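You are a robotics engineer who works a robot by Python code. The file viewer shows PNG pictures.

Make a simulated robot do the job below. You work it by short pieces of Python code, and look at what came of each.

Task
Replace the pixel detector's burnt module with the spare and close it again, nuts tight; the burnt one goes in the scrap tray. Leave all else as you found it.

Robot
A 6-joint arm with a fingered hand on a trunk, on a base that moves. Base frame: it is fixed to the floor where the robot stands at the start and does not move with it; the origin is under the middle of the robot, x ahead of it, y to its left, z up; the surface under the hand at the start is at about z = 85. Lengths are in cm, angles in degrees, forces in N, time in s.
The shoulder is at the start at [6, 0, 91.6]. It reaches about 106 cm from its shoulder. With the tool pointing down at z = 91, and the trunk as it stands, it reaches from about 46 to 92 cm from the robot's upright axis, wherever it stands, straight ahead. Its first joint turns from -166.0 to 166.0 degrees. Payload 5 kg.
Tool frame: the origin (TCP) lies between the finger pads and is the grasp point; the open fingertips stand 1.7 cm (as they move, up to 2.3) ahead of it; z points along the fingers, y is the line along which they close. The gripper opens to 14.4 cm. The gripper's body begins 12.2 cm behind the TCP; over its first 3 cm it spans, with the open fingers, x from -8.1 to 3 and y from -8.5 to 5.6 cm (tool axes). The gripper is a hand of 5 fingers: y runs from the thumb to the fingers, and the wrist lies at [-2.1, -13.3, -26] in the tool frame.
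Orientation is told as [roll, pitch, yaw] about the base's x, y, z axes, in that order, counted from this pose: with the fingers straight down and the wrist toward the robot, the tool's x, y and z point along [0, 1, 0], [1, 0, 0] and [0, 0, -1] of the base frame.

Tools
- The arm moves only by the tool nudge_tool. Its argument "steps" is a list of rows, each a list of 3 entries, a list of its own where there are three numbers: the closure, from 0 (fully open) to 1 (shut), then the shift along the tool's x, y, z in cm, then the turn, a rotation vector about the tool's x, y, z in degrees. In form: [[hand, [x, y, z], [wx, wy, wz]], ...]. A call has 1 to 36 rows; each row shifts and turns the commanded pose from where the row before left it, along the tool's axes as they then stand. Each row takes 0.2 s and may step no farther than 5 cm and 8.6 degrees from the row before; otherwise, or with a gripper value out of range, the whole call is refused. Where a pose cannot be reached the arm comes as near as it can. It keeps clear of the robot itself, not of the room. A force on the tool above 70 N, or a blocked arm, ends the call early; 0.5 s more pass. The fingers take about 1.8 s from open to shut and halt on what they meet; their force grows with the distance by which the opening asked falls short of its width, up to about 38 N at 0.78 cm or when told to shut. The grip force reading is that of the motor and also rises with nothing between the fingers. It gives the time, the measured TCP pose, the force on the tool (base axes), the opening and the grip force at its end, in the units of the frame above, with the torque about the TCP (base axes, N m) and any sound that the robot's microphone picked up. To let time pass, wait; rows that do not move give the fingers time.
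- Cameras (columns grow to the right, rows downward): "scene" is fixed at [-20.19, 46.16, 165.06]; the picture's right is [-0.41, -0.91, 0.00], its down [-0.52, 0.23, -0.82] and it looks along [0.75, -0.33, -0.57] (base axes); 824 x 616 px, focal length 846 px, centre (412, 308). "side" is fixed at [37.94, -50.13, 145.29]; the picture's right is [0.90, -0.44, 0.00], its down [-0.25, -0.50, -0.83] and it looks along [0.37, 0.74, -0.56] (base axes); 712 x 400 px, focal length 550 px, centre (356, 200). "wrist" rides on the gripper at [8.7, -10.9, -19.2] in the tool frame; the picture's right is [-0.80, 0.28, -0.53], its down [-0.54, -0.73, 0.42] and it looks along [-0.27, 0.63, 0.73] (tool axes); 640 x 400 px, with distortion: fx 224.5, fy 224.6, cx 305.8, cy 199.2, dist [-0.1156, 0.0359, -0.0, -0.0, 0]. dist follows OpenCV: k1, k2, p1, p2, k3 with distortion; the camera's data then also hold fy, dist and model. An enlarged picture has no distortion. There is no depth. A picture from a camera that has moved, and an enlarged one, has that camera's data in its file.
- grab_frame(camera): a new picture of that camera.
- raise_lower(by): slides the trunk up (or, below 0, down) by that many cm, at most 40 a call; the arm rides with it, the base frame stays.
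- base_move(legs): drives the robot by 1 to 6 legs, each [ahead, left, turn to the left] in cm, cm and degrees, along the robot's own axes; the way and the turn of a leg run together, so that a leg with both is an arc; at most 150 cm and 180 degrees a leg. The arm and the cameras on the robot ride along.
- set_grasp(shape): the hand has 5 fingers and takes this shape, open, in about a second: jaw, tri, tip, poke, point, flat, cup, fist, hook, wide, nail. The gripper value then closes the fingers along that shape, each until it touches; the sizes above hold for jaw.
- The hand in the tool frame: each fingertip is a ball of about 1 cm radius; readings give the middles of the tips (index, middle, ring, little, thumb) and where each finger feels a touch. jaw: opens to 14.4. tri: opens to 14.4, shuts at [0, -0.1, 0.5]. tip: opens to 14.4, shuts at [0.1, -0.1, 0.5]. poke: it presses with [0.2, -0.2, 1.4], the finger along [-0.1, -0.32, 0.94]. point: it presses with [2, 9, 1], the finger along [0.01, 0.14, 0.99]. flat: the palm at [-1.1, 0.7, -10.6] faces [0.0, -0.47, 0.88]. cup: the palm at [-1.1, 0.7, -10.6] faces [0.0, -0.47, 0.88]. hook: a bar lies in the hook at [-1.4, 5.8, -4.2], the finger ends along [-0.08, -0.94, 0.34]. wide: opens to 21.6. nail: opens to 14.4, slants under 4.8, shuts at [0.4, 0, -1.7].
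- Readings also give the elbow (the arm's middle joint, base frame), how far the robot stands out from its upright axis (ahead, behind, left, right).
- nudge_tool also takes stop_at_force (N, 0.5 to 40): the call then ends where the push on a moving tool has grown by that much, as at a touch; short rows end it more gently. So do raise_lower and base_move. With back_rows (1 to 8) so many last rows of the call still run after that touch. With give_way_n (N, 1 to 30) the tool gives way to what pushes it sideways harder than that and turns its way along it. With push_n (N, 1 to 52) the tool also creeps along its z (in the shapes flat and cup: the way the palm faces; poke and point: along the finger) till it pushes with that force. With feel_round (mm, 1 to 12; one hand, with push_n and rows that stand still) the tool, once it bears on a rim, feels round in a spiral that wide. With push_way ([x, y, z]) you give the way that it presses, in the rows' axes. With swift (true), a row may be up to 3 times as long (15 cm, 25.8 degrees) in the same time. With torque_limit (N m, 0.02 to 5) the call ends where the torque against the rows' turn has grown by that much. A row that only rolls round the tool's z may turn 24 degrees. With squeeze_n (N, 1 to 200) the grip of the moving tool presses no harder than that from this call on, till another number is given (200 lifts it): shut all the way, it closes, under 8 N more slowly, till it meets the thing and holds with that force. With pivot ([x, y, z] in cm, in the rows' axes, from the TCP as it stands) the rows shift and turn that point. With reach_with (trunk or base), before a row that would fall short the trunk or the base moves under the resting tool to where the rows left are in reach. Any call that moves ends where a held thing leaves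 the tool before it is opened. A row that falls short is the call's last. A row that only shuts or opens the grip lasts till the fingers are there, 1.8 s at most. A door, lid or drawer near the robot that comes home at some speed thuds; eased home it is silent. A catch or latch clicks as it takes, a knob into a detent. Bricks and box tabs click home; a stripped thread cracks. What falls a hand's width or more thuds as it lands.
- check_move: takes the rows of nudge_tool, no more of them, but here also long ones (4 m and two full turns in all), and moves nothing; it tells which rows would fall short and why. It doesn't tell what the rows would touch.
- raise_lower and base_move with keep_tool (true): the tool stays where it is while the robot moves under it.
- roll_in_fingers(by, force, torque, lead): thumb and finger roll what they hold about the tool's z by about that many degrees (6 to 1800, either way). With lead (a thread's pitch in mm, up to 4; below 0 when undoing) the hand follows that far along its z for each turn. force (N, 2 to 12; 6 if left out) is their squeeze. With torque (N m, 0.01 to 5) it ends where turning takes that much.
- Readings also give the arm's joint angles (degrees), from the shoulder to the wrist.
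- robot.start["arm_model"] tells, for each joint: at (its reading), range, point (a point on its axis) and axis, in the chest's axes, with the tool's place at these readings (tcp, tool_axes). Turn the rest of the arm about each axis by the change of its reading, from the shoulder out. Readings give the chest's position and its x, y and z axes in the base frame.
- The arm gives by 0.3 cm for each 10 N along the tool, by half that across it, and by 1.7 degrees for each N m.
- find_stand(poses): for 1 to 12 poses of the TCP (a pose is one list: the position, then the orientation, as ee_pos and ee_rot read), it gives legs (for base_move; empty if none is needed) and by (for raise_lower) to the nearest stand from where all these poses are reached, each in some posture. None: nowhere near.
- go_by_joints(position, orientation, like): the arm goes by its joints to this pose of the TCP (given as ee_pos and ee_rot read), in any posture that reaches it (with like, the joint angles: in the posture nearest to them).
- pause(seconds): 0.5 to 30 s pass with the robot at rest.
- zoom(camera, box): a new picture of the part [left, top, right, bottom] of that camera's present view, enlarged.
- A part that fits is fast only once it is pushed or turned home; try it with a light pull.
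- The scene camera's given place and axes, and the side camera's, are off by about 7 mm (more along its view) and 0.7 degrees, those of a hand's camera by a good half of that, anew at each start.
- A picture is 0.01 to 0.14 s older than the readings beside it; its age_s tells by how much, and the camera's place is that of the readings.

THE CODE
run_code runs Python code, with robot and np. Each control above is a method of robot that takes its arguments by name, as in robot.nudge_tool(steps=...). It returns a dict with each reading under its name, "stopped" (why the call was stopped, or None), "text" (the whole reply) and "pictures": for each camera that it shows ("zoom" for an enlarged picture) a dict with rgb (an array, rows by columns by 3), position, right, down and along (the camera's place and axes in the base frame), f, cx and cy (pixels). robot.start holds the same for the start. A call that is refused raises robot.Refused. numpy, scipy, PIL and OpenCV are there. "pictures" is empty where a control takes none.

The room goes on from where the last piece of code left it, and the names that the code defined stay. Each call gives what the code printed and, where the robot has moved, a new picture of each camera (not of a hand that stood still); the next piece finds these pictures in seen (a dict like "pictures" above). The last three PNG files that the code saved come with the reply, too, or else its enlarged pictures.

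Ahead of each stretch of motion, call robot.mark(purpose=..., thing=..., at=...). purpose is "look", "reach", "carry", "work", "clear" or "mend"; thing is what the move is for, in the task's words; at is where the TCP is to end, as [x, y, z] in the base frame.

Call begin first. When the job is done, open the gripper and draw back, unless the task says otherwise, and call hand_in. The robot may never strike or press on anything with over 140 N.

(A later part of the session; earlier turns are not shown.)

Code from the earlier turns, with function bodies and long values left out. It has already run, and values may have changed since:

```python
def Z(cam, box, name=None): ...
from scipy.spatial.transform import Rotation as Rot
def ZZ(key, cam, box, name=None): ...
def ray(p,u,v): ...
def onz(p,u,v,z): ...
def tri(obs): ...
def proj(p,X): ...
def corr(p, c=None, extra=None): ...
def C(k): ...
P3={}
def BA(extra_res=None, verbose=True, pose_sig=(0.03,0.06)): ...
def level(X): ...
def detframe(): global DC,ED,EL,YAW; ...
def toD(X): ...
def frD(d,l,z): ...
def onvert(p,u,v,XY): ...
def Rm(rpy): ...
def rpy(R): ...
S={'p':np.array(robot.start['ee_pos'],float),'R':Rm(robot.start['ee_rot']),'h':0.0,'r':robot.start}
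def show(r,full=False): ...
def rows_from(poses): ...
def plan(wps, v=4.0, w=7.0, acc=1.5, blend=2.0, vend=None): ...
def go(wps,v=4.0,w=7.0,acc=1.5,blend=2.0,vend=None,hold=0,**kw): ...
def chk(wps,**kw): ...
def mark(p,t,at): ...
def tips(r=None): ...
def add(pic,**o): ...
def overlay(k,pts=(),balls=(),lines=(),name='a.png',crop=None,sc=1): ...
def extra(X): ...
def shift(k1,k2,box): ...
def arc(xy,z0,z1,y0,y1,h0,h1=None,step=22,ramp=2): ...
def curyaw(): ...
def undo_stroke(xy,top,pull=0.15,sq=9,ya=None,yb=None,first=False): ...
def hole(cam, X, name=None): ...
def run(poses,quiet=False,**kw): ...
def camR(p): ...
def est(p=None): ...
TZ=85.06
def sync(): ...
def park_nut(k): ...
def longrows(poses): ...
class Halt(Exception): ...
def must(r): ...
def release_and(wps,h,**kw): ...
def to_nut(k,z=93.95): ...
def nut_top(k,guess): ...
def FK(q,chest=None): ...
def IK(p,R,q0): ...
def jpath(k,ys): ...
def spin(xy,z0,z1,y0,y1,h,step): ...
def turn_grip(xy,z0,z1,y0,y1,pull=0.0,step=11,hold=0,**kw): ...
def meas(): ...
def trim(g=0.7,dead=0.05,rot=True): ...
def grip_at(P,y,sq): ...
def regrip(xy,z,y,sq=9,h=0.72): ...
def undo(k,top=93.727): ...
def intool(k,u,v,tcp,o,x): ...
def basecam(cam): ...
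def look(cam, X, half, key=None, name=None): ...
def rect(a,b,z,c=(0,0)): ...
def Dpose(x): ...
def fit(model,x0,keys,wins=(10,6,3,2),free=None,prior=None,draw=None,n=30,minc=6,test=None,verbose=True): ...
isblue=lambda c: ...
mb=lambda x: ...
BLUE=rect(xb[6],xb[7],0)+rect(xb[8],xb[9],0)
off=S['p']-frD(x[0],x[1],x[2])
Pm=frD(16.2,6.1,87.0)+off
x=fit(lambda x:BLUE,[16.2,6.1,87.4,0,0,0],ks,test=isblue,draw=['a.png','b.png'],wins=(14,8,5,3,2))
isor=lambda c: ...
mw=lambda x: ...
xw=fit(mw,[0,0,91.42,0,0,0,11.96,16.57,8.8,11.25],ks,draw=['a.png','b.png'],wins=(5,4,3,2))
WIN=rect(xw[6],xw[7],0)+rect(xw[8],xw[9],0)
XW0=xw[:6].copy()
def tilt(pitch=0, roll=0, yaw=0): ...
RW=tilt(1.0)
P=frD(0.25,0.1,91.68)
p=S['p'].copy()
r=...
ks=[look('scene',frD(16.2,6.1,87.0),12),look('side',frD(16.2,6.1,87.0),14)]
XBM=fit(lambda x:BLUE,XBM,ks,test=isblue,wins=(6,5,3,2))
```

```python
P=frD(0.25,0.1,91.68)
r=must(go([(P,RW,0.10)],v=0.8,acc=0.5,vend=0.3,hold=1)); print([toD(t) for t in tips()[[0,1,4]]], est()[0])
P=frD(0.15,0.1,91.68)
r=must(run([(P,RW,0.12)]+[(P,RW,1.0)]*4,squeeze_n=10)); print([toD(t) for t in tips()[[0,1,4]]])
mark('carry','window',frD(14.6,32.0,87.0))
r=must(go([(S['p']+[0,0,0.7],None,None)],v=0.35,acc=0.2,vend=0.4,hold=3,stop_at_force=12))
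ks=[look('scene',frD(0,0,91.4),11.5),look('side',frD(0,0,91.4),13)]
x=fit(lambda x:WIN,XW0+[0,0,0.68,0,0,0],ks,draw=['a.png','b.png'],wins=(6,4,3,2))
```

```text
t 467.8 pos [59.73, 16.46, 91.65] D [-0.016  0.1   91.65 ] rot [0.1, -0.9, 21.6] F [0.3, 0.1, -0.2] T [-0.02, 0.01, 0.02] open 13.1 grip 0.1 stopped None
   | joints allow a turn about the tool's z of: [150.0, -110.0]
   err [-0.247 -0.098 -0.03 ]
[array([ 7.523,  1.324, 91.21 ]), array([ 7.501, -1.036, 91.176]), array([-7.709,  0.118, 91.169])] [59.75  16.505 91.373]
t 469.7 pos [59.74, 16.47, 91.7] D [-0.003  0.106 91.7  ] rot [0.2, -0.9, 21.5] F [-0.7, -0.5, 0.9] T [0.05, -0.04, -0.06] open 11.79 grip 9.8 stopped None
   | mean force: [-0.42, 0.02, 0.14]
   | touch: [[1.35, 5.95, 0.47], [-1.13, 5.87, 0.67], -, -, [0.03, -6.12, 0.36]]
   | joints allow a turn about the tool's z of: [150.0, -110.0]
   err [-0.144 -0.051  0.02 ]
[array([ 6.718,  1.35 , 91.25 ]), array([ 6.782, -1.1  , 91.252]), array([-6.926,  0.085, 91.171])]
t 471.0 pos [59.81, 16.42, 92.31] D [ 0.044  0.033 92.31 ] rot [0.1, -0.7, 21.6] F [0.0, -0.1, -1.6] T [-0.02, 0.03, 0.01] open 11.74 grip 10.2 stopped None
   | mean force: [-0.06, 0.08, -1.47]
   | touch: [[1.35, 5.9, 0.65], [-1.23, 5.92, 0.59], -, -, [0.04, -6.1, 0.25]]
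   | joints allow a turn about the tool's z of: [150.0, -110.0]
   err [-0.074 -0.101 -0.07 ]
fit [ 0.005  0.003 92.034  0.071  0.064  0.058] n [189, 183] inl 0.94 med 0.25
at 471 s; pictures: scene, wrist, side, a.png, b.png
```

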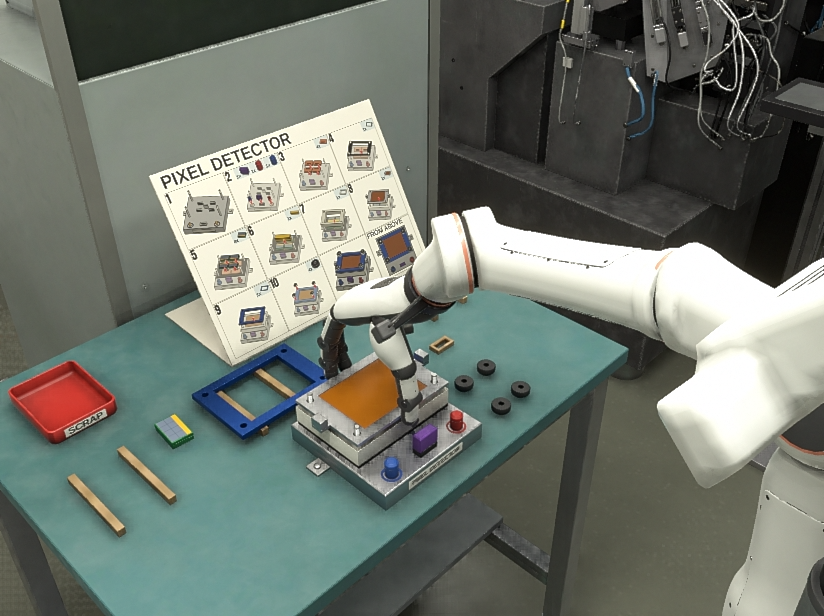

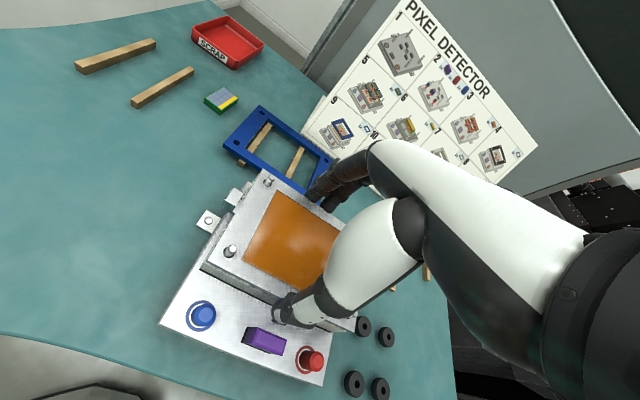

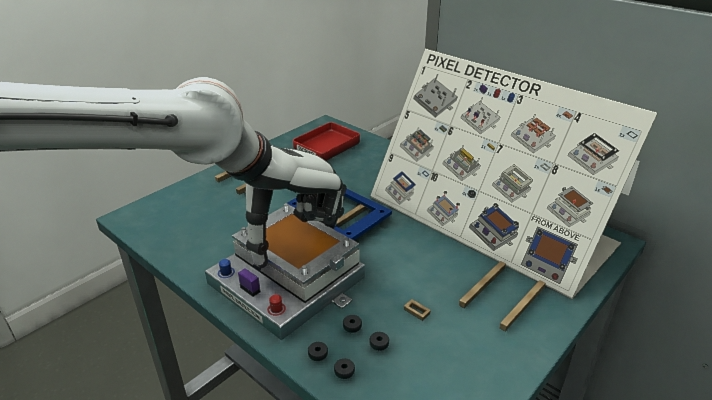

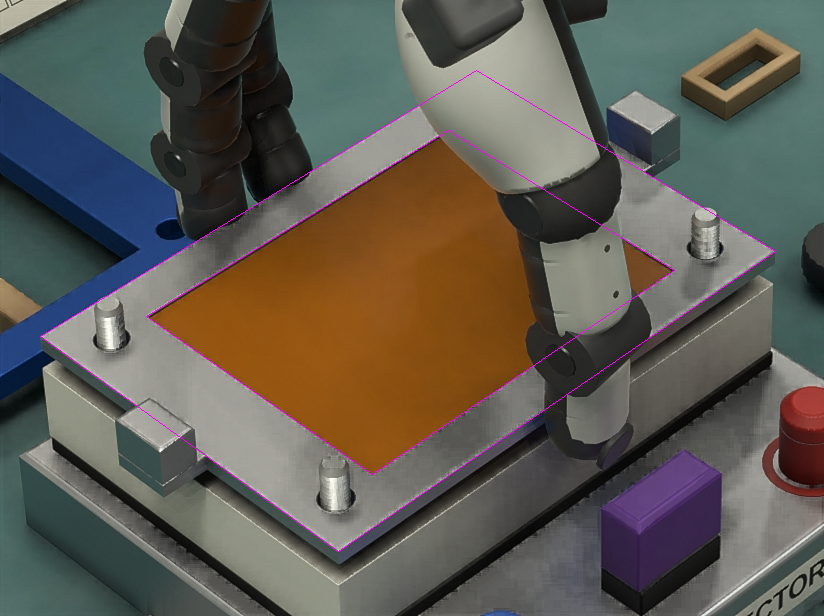

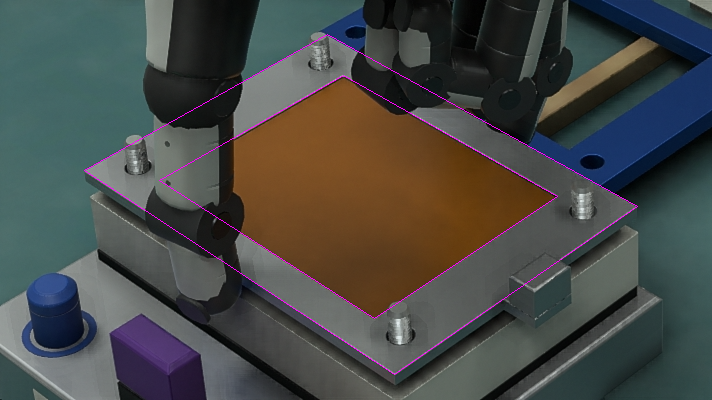

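```python
for k in ['R1nl','R1nr','R2nl','R2nr','R1fl','R2fl']: print(k,toD(P3[k]))
offw=S['p']-frD(*x[:3]); print(offw)
Pr=frD(16.35,-28.2,86.72)+offw; mark('carry','window',Pr)
p=S['p'].copy()
wps=[(p+[0,0,4.0],None,None),(Pr+[0,0,9.0]-2.0*ED+3*EL,None,None),(Pr+[0,0,3.5]-0.3*ED,None,None),(Pr+[0,0,1.0]-0.2*ED,None,None)]
chk(wps,v=3.0)
r=must(go([(p+[0,0,2.2],None,None)],v=0.7,acc=0.3,vend=3,stop_at_force=12))
r=must(go(wps,v=3.2,acc=0.9,vend=0.4,blend=1.5,hold=1))
ks=[look('scene',frD(16.2,-28,87.7),12),look('side',frD(16.2,-28,87.7),13)]
x=fit(lambda x:WIN,[16.15,-28.2,87.7,0,0,0],ks,draw=['a.png','b.png'],wins=(14,8,5,3,2))
```

```text
R1nl [ 11.274 -23.996  86.218]
R1nr [ 11.308 -24.953  86.211]
R2nl [ 11.286 -30.967  86.19 ]
R2nr [ 11.307 -31.946  86.191]
R1fl [ 23.687 -23.978  86.181]
R2fl [ 23.688 -31.     86.2  ]
[0.099 0.144 0.346]
16 rows: every row is in reach
fingertips at the last pose, as now bent (base frame): [[91.0, 0.0, 87.6], [91.9, -2.3, 87.6], [85.9, -7.3, 97.4], [86.3, -8.9, 98.0], [78.8, -6.2, 87.4]]
t 472.6 pos [59.8, 16.47, 94.63] D [ 0.053  0.084 94.63 ] rot [0.1, -0.7, 21.6] F [1.0, -0.1, -3.4] T [0.01, 0.0, -0.01] open 12.05 grip 10.1 stopped None
   | touch: [[1.21, 6.04, 0.51], [-1.06, 5.88, 0.66], -, -, [0.12, -5.95, 0.37]]
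   | joints allow a turn about the tool's z of: [140.0, -110.0]
   err [-0.084 -0.051  0.05 ]
t 477.3 pos [85.17, -3.57, 88.1] D [ 16.239 -27.903  88.1  ] rot [0.1, -0.8, 21.5] F [0.3, 0.3, -1.6] T [0.04, -0.01, -0.01] open 11.85 grip 9.9 stopped None
   | touch: [[1.18, 5.93, 0.6], [-1.21, 6.04, 0.68], -, -, [0.02, -5.99, 0.32]]
   | joints allow a turn about the tool's z of: [90.0, -20.0]
   err [-0.126  0.165  0.034]
fit [ 16.342 -27.941  87.873   1.02   -0.265   0.042] n [196, 200] inl 0.93 med 0.23
at 477 s; pictures: scene, wrist, side, a.png, b.png
```

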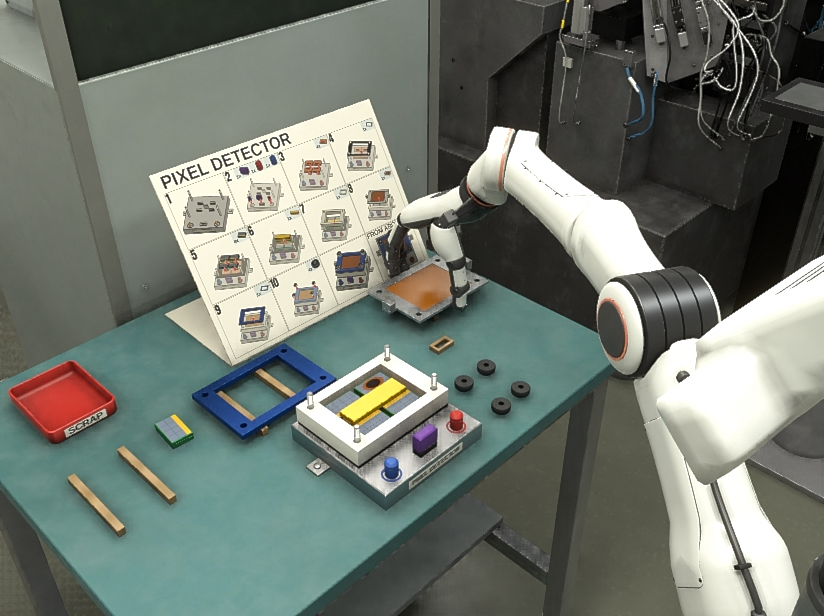

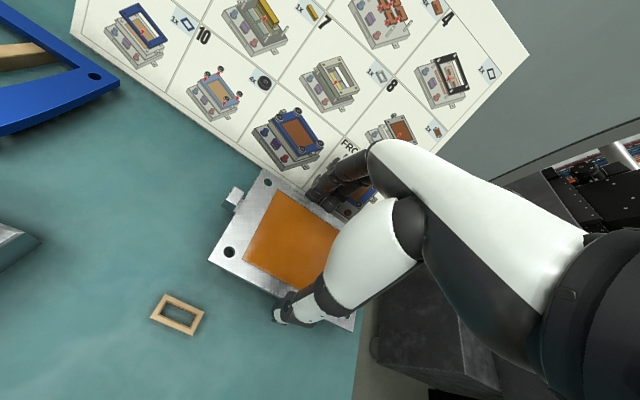

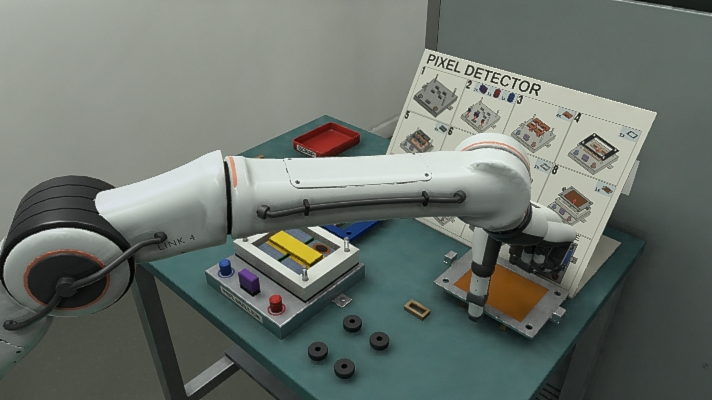

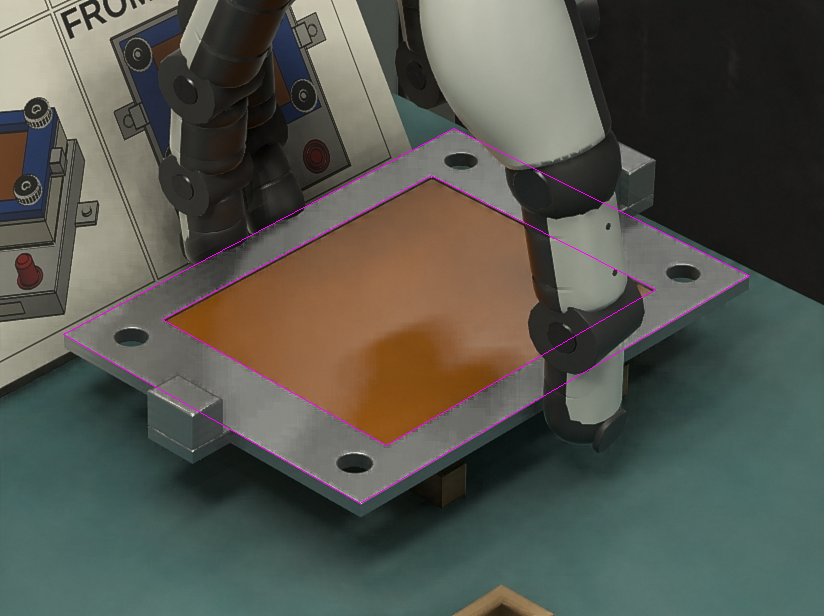

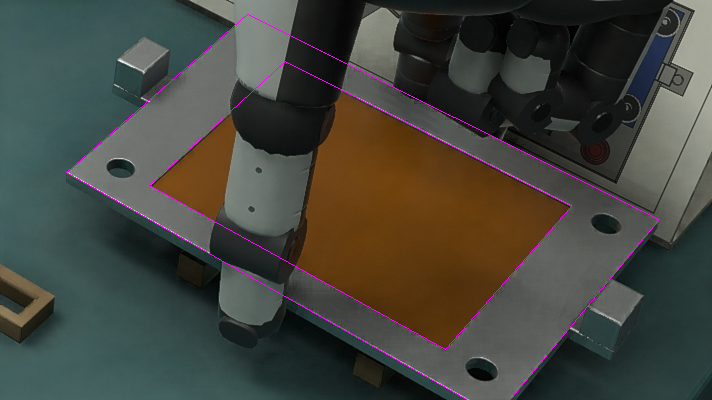

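```python
r=must(go([(S['p']+[0,0,-1.12]+0.12*ED-0.15*EL,None,None)],v=0.5,acc=0.3,vend=0.15,hold=3))
ks=[look('scene',frD(16.2,-28,87),12),look('side',frD(16.2,-28,87),13)]
XWR=fit(lambda x:WIN,[16.45,-28.1,86.75,0,0,0],ks,draw=['c.png'],wins=(10,6,4,3,2)); PWR=S['p'].copy()
ks=[look('scene',frD(0,0,90.8),10.5,key='sA',name='a.png'),look('side',frD(0,0,90.8),12,key='dA',name='b.png')]
```

```text
t 479.1 pos [85.45, -3.8, 86.92] D [ 16.414 -28.22   86.92 ] rot [0.1, -0.8, 21.5] F [-0.3, 0.2, -1.4] T [-0.02, -0.04, -0.01] open 11.76 grip 10.3 stopped None
   | mean force: [0.0, -0.04, -0.82]
   | touch: [[1.15, 6.0, 0.62], [-1.17, 6.01, 0.64], -, -, [0.07, -6.01, 0.28]]
   | joints allow a turn about the tool's z of: [90.0, -20.0]
   err [-0.013  0.03  -0.026]
fit [ 16.421 -28.173  86.734   0.175  -0.169  -0.271] n [195, 197] inl 0.95 med 0.23
at 479 s; pictures: scene, wrist, side, c.png, a.png, b.png
```

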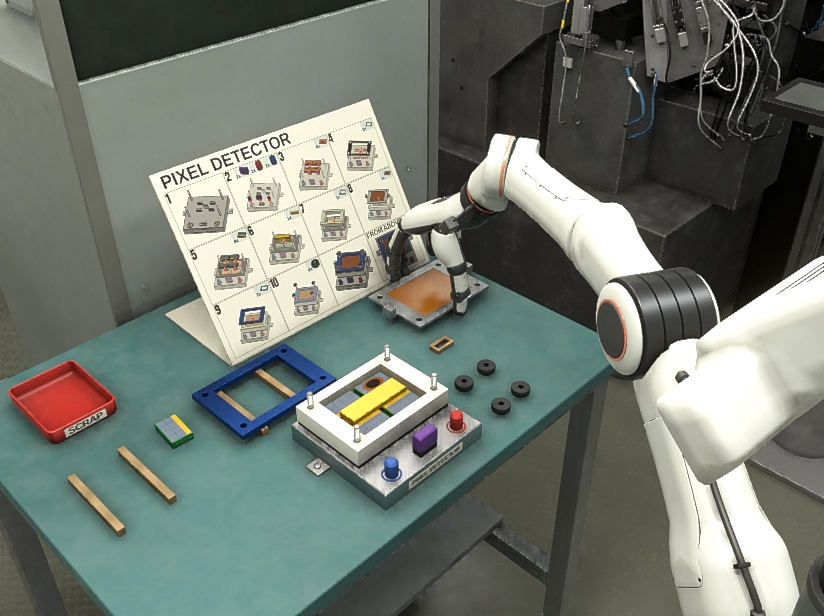

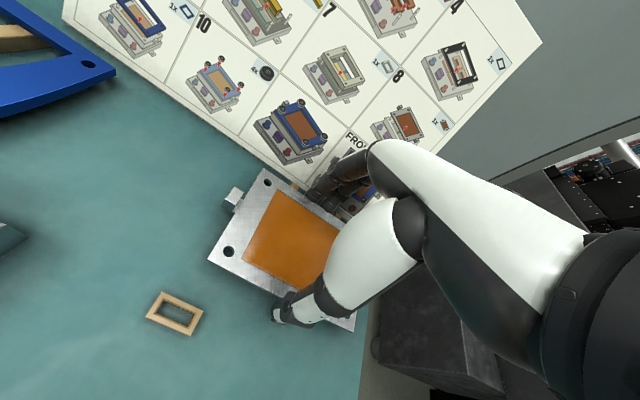

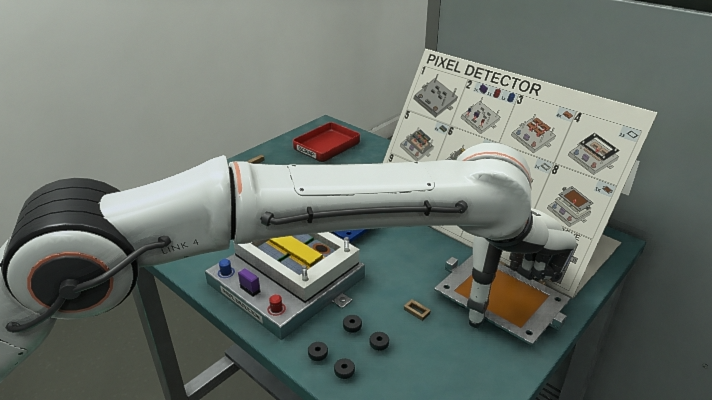

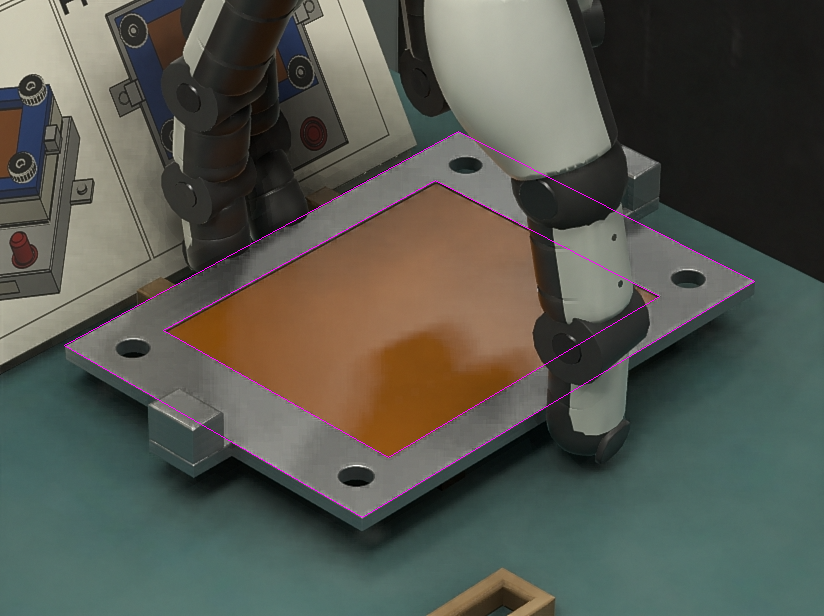

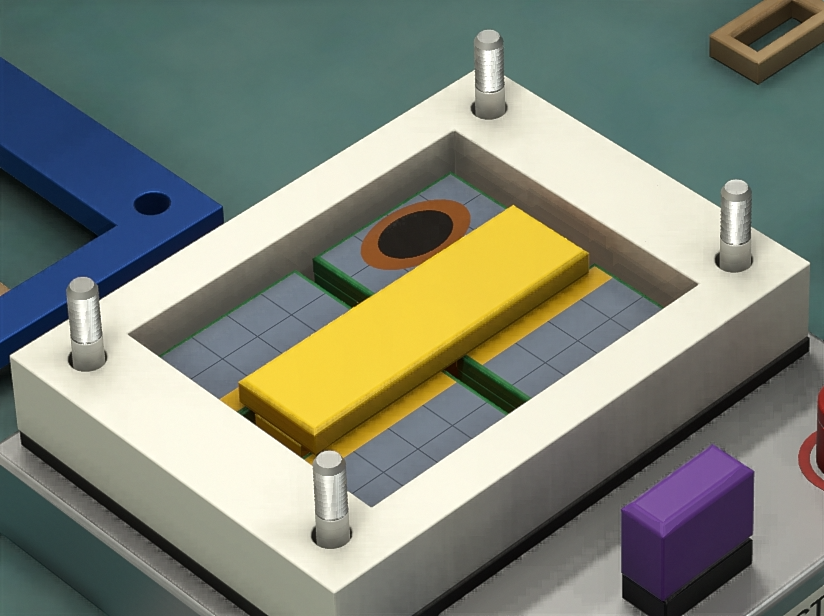

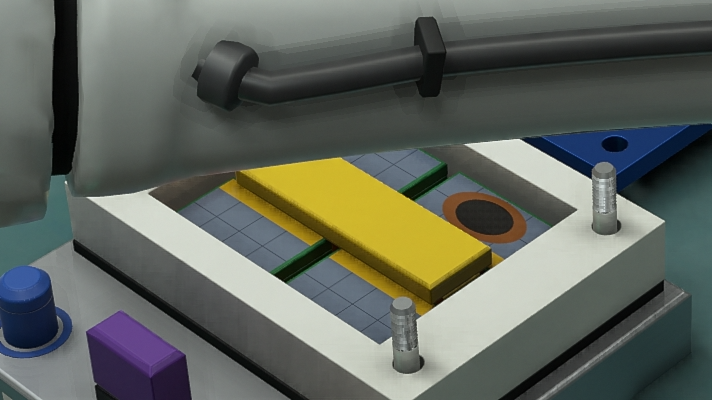

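```python
ms=lambda x:rect(x[6],x[7],0)+rect(x[8],x[9],0)
iswhite=lambda c:(c.min(1)>150)
xs=fit(ms,[0,0,90.85,0,0,0,11.96,16.57,9.0,11.45],['sA','dA'],wins=(6,4,3,2),test=iswhite)
SPA=rect(xs[6],xs[7],0)+rect(xs[8],xs[9],0); XS0=xs[:6].copy()
P=frD(0.3,0.1,90.8); mark('reach','white spacer',P)
p=S['p'].copy()
S['h']=0.115
first=[(p-0.1*ED,S['R'].copy(),0.115)]*3; S0=S['p'].copy(); S['p']=p-0.1*ED
ps=plan([(p+[0,0,3]-0.15*ED,None,None),(p+[0,0,10]-1.5*ED+2*EL,None,0.10),(P+[0,0,6.5],RW,None),(P+[0,0,2.0],RW,None)],acc=1.0,vend=0.5,blend=1.5); S['p']=S0
r=must(run(first+ps+[ps[-1]]))
print([toD(t) for t in tips()[[0,1,4]]]); print(trim())
ks=[look('scene',frD(16.2,-28,87),12),look('side',frD(16.2,-28,87),13)]
XWR=fit(lambda x:WIN,XWR,ks,draw=['c.png'],wins=(6,4,3,2))
look('scene',frD(-3,0,92),11,name='a.png');look('side',frD(-3,0,92),13,name='b.png')
```

```text
fit [ 0.057  0.011 90.84   0.182 -0.075  0.073 11.999 16.619  9.016 11.438] n [233, 140] inl 0.99 med 0.03
t 484.0 pos [59.91, 16.78, 92.94] D [ 0.269  0.331 92.94 ] rot [0.0, -0.9, 21.5] F [0.8, -0.6, 0.5] T [0.0, 0.0, 0.01] open 12.98 grip 0.1 stopped None
   | joints allow a turn about the tool's z of: [140.0, -110.0]
   err [-0.114  0.203  0.14 ]
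[array([ 7.691,  1.641, 92.456]), array([ 7.695, -0.899, 92.467]), array([-7.324,  0.381, 92.461])]
(array([-0.12,  0.19,  0.09]), array([ 0.  ,  0.17, -0.15]))
fit [ 16.351 -28.19   86.705   0.128  -0.077  -0.169] n [75, 234] inl 0.97 med 0.25
at 484 s; pictures: scene, wrist, side, c.png, a.png, b.png
```

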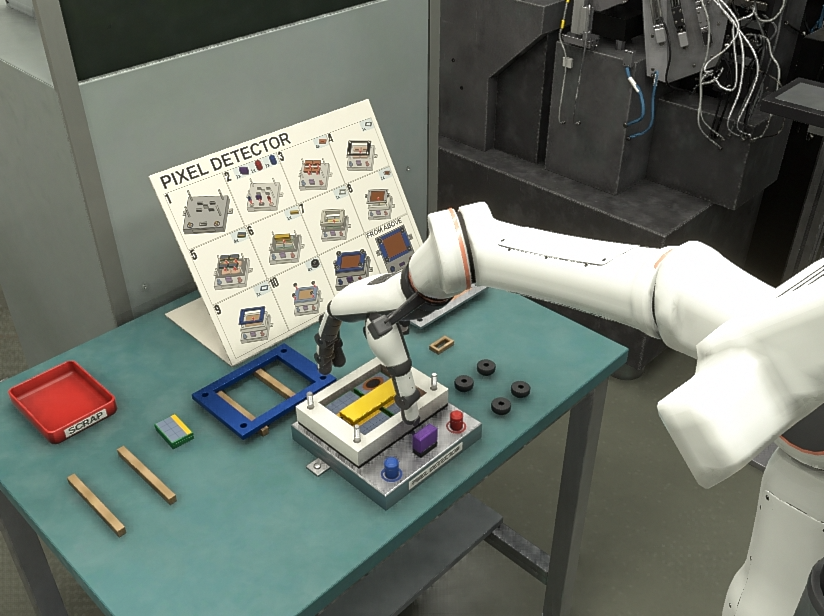

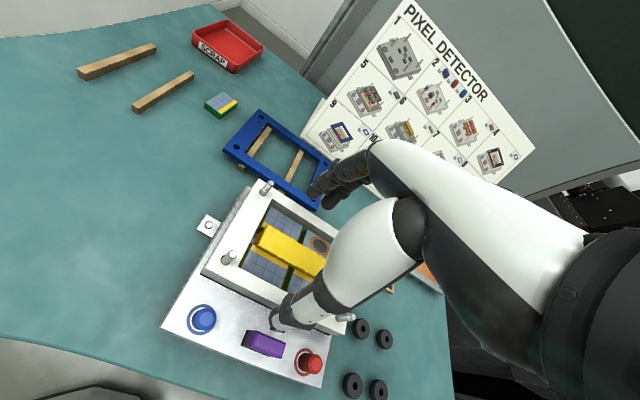

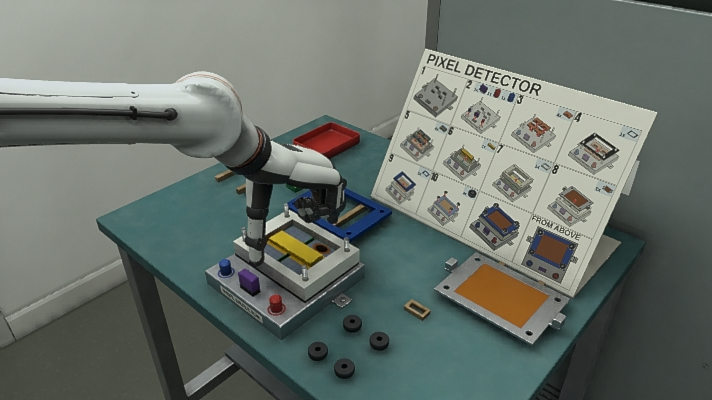

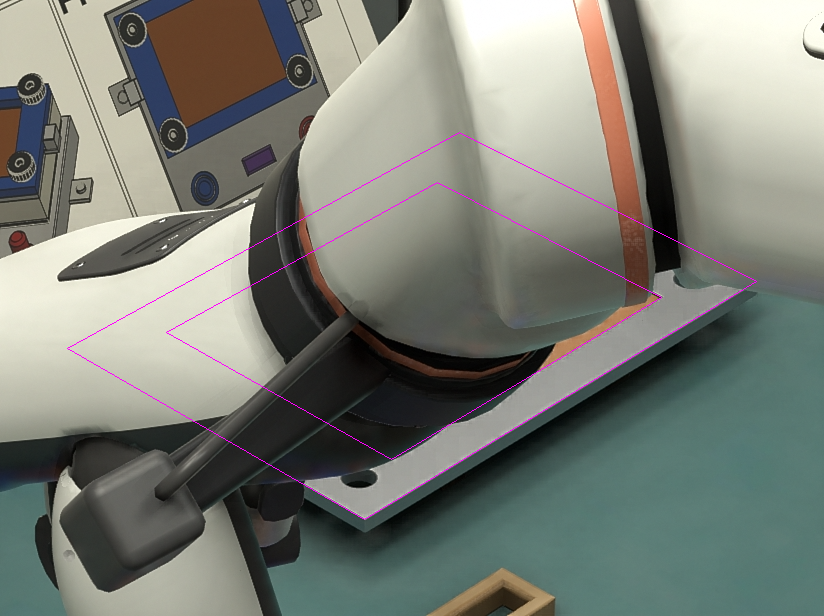

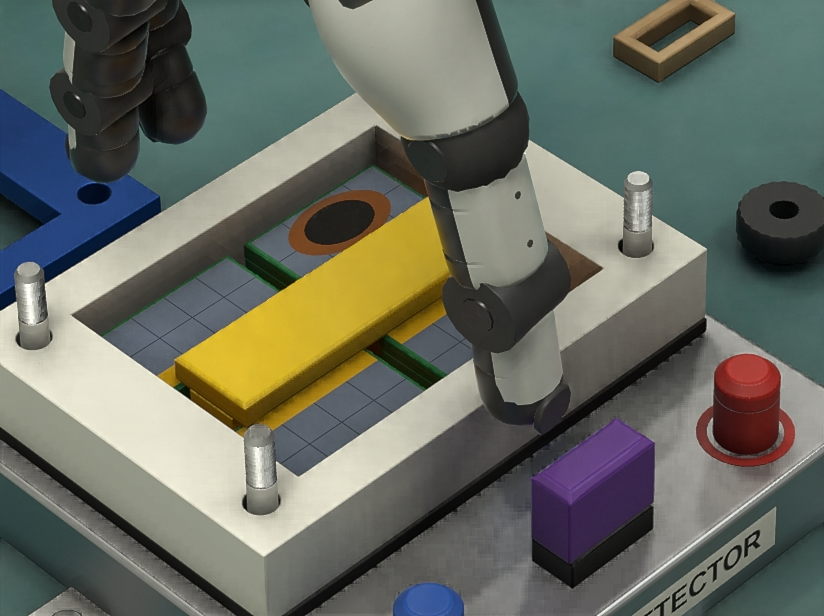

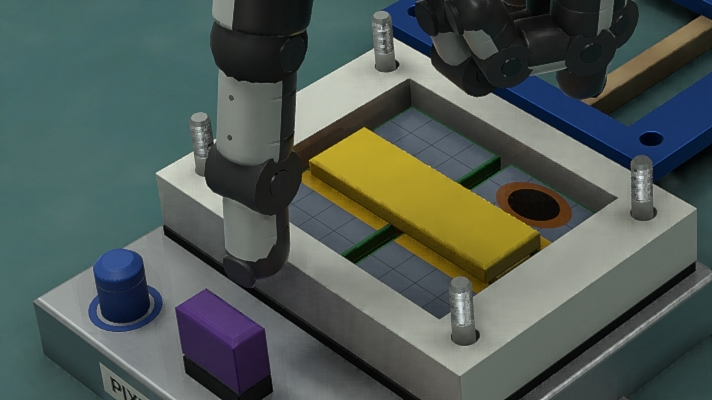

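```python
P=frD(0.3,0.1,90.8)
r=must(go([(P,RW,0.105)],v=0.9,acc=0.5,vend=0.3,hold=1,stop_at_force=6)); print([toD(t) for t in tips()[[0,1,4]]])
P=frD(0.18,0.1,90.8)
r=must(run([(P,RW,0.125)]+[(P,RW,1.0)]*4,squeeze_n=16)); print([toD(t) for t in tips()[[0,1,4]]])
mark('carry','white spacer',frD(-3,24,87.6))
r=must(go([(S['p']+[0,0,5.8],None,None)],v=0.6,acc=0.2,vend=0.4,hold=2,stop_at_force=14))
ks=[look('scene',frD(0,0,95),12),look('side',frD(0,0,95),14)]
x=fit(lambda x:SPA,XS0+[0,0,5.75,0,0,0],ks,draw=['a.png','b.png'],wins=(12,6,4,3,2),test=iswhite)
```

```text
t 485.4 pos [60.03, 16.53, 90.78] D [ 0.289  0.054 90.78 ] rot [0.2, -0.7, 21.4] F [0.8, -0.2, -0.4] T [-0.03, 0.02, 0.0] open 12.98 grip 0.0 stopped None
   | joints allow a turn about the tool's z of: [0.0, -110.0]
   err [ 0.006 -0.047 -0.02 ]
[array([ 7.711,  1.354, 90.275]), array([ 7.71 , -1.186, 90.276]), array([-7.306,  0.119, 90.327])]
t 487.5 pos [60.02, 16.4, 90.84] D [ 0.232 -0.063 90.84 ] rot [0.0, -0.9, 21.6] F [0.1, 0.4, -0.3] T [-0.01, -0.04, 0.03] open 11.85 grip 16.1 stopped None
   | mean force: [0.65, 0.13, -0.11]
   | touch: [[1.23, 5.77, 0.6], [-1.17, 5.8, 0.52], -, -, [0.06, -6.16, 0.2]]
   | joints allow a turn about the tool's z of: [0.0, -110.0]
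   err [ 0.108 -0.132  0.04 ]
[array([ 6.781,  1.121, 90.353]), array([ 6.749, -1.279, 90.342]), array([-6.868, -0.016, 90.148])]
t 490.6 pos [59.81, 16.41, 96.64] D [ 0.04   0.024 96.64 ] rot [0.1, -0.8, 21.5] F [0.1, 0.4, -3.2] T [0.0, -0.03, -0.04] open 11.88 grip 16.5 stopped None
   | mean force: [0.11, 0.23, -2.52]
   | touch: [[1.19, 5.71, 0.59], [-1.19, 5.69, 0.64], -, -, [-0.07, -6.16, 0.19]]
   | joints allow a turn about the tool's z of: [130.0, -100.0]
   err [-0.102 -0.122  0.04 ]
fit [-0.025 -0.001 96.534  0.679  0.091  0.046] n [168, 82] inl 1.00 med 0.01
at 491 s; pictures: scene, wrist, side, a.png, b.png
```

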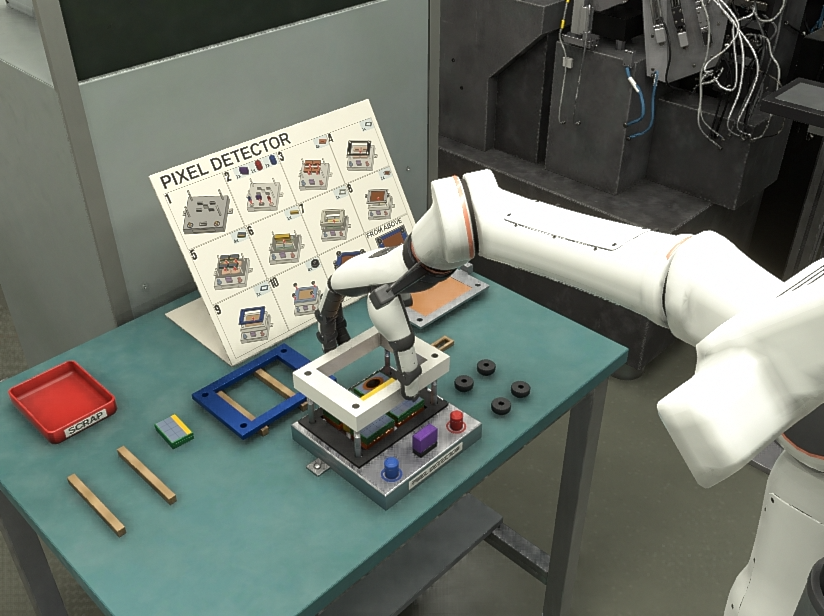

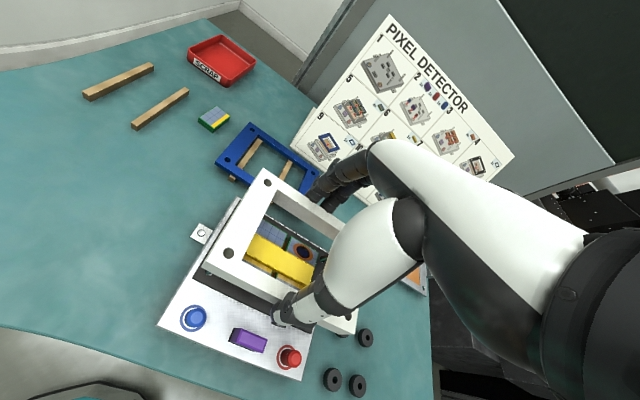

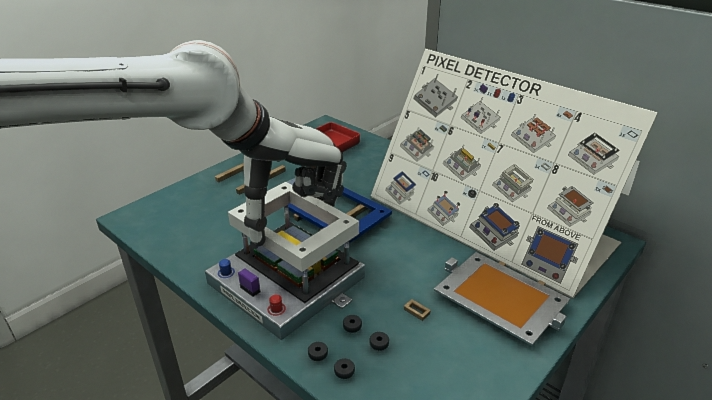

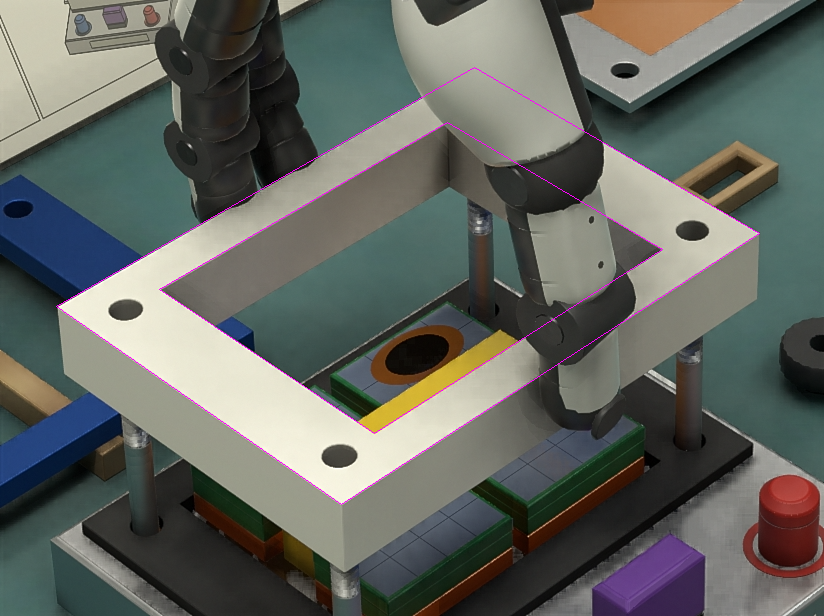

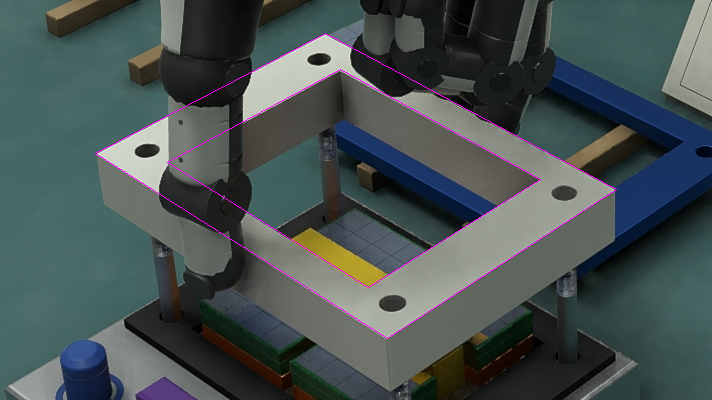

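```python
offs=S['p']-frD(*x[:3]); print(offs)
Ps=frD(-2.5,22.5,TZ+2.55)+offs
p=S['p'].copy()
r=must(go([(p+[0,0,1.2]+1.0*EL,None,None),(Ps+[0,0,10]-2*EL,None,None),(Ps+[0,0,3],None,None),(Ps+[0,0,0.0],None,None)],v=3.2,acc=0.9,vend=0.25,blend=1.5,hold=3))
ks=[look('scene',frD(-2.5,22.5,87.6),12),look('wrist',frD(-2.5,22.5,87.6),14)]
XST=fit(lambda x:SPA,[-2.5,22.5,87.6,0,0,0],ks[:1],draw=['c.png'],wins=(14,8,4,3,2),test=iswhite,prior=[1,1,0.05,1,1,2]); PST=S['p'].copy()
look('scene',frD(0,0,89.5),8.5,key='sB',name='a.png');look('side',frD(0,0,89.5),8.5,key='dB',name='b.png')
```

```text
[0.154 0.17  0.066]
t 494.9 pos [49.49, 36.5, 87.62] D [-2.139 22.504 87.62 ] rot [0.2, -0.9, 21.9] F [0.7, 0.8, -2.3] T [-0.02, -0.02, -0.01] open 11.86 grip 15.5 stopped None
   | mean force: [-0.08, -0.1, -2.56]
   | touch: [[1.15, 5.73, 0.65], [-1.3, 5.72, 0.5], -, -, [0.03, -6.38, 0.15]]
   | joints allow a turn about the tool's z of: [140.0, -10.0]
   err [ 0.18  -0.033 -0.056]
fit [-2.438 22.494 87.589  0.464 -0.148  0.108] n [163] inl 1.00 med 0.02
at 495 s; pictures: scene, wrist, side, c.png, a.png, b.png
```

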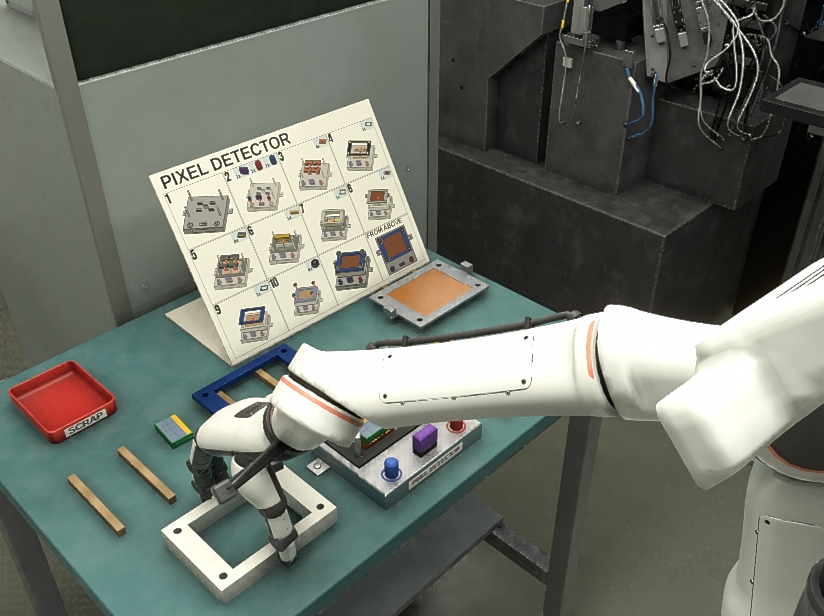

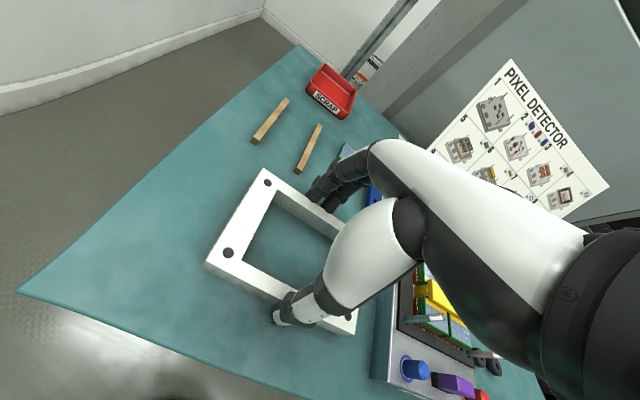

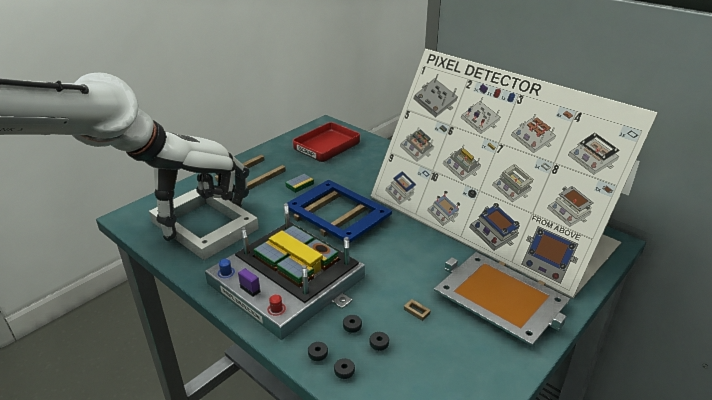

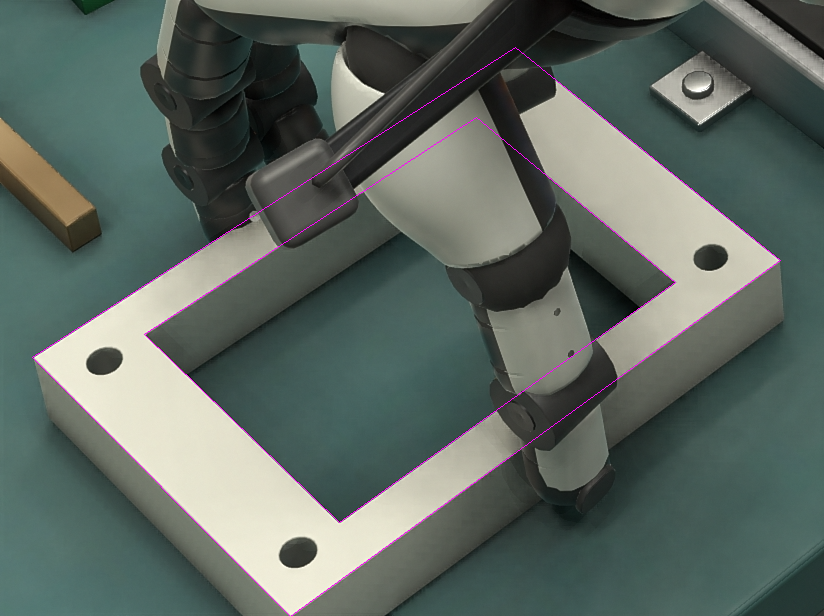

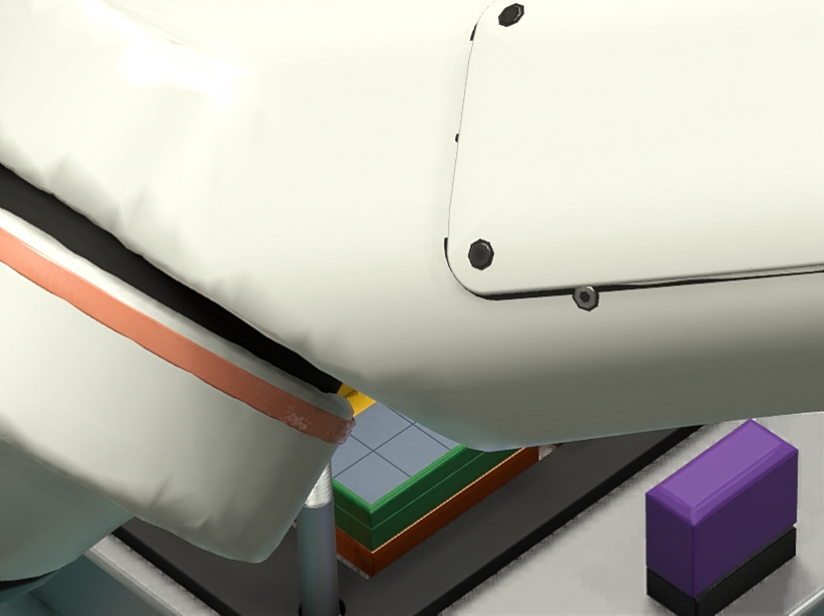

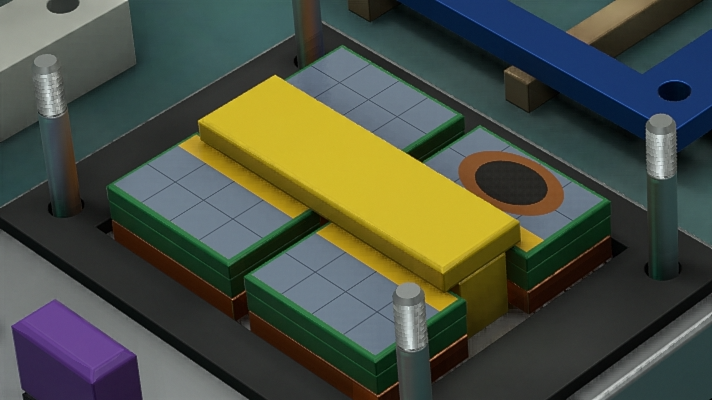

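```python
r=go([(S['p']+[0,0,-0.25],None,None)],v=0.12,acc=0.3,hold=3)
for a,b in (((239,382),(198,121)),((514,205),(521,225)),((589,252),(445,275)),((316,433),(198,121))): pass
for nm,a,b in (('BL',(239,382),(276,75)),('BR',(514,205),(521,225)),('FR',(589,252),(445,275)),('FL',(316,433),(198,121))):
    X,e=tri([(C('sA'),*a),(C('dB'),*b)]); print('bar',nm,toD(X),e)
for nm,a,b in (('burnt BL',(313,257),(480,125)),('burnt BR',(454,173),(611,200)),('BLmod BR',(299,271),(465,116))):
    X,e=tri([(C('sA'),*a),(C('dB'),*b)]); print(nm,toD(X),e)
zt=89.72
for nm,uv in (('burnt FR',(526,254)),('FRmod BR',(467,302)),('FRmod FR',(378,360)),('FRmod FL',(245,274)),('FLmod FR',(229,263)),('FLmod FL',(107,186)),('BLmod BL',(344,45))): print(nm,toD(onz(C('dB'),*uv,zt)))
X=onz(C('dB'),611,200,zt); print([onvert(C('dB'),*uv,X)[2] for uv in [(611,200),(611,217),(611,237),(611,258)]])
X=tri([(C('sA'),589,252),(C('dB'),445,275)])[0]; print([onvert(C('dB'),*uv,X)[2] for uv in [(445,275),(445,294)]])
print('web',[toD(onz(C('dB'),*uv,87.9)) for uv in [(468,340),(507,313)]])
look('side',frD(1,-4,89),5,key='dC',name='b.png')
```

```text
t 496.2 pos [49.39, 36.46, 87.58] D [-2.247 22.504 87.58 ] rot [0.2, -0.9, 21.8] F [1.1, -0.1, 2.0] T [-0.02, 0.05, -0.04] open 11.86 grip 15.5 stopped None
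   | mean force: [0.65, -0.21, 1.46]
   | touch: [[1.13, 5.74, 0.61], [-1.33, 5.84, 0.51], -, -, [0.02, -6.17, 0.28]]
   | joints allow a turn about the tool's z of: [140.0, -10.0]
   err [ 0.08  -0.073  0.154]
bar BL [ 1.396  4.783 90.601] [0.001, 0.001]
bar BR [ 1.405 -4.851 90.531] [0.029, 0.029]
bar FR [-1.354 -4.852 90.558] [0.022, 0.022]
bar FL [-1.432  4.751 90.652] [0.021, 0.021]
burnt BL [ 4.293 -0.318 89.826] [0.017, 0.017]
burnt BR [ 4.246 -5.314 89.814] [0.054, 0.054]
BLmod BR [ 4.241  0.266 89.804] [0.043, 0.043]
burnt FR [ 1.288 -5.089 89.72 ]
FRmod BR [-1.086 -5.312 89.72 ]
FRmod FR [-4.139 -5.239 89.72 ]
FRmod FL [-4.171 -0.202 89.72 ]
FLmod FR [-4.157  0.448 89.72 ]
FLmod FL [-4.24   5.357 89.72 ]
BLmod BL [ 4.391  5.354 89.72 ]
[np.float64(89.72), np.float64(89.13499911322971), np.float64(88.44124439052852), np.float64(87.70630037028225)]
[np.float64(90.5349464688986), np.float64(89.90138104823052)]
web [array([-0.706, -4.837, 87.9  ]), array([ 0.734, -4.837, 87.9  ])]
at 496 s; pictures: scene, wrist, side, b.png
```

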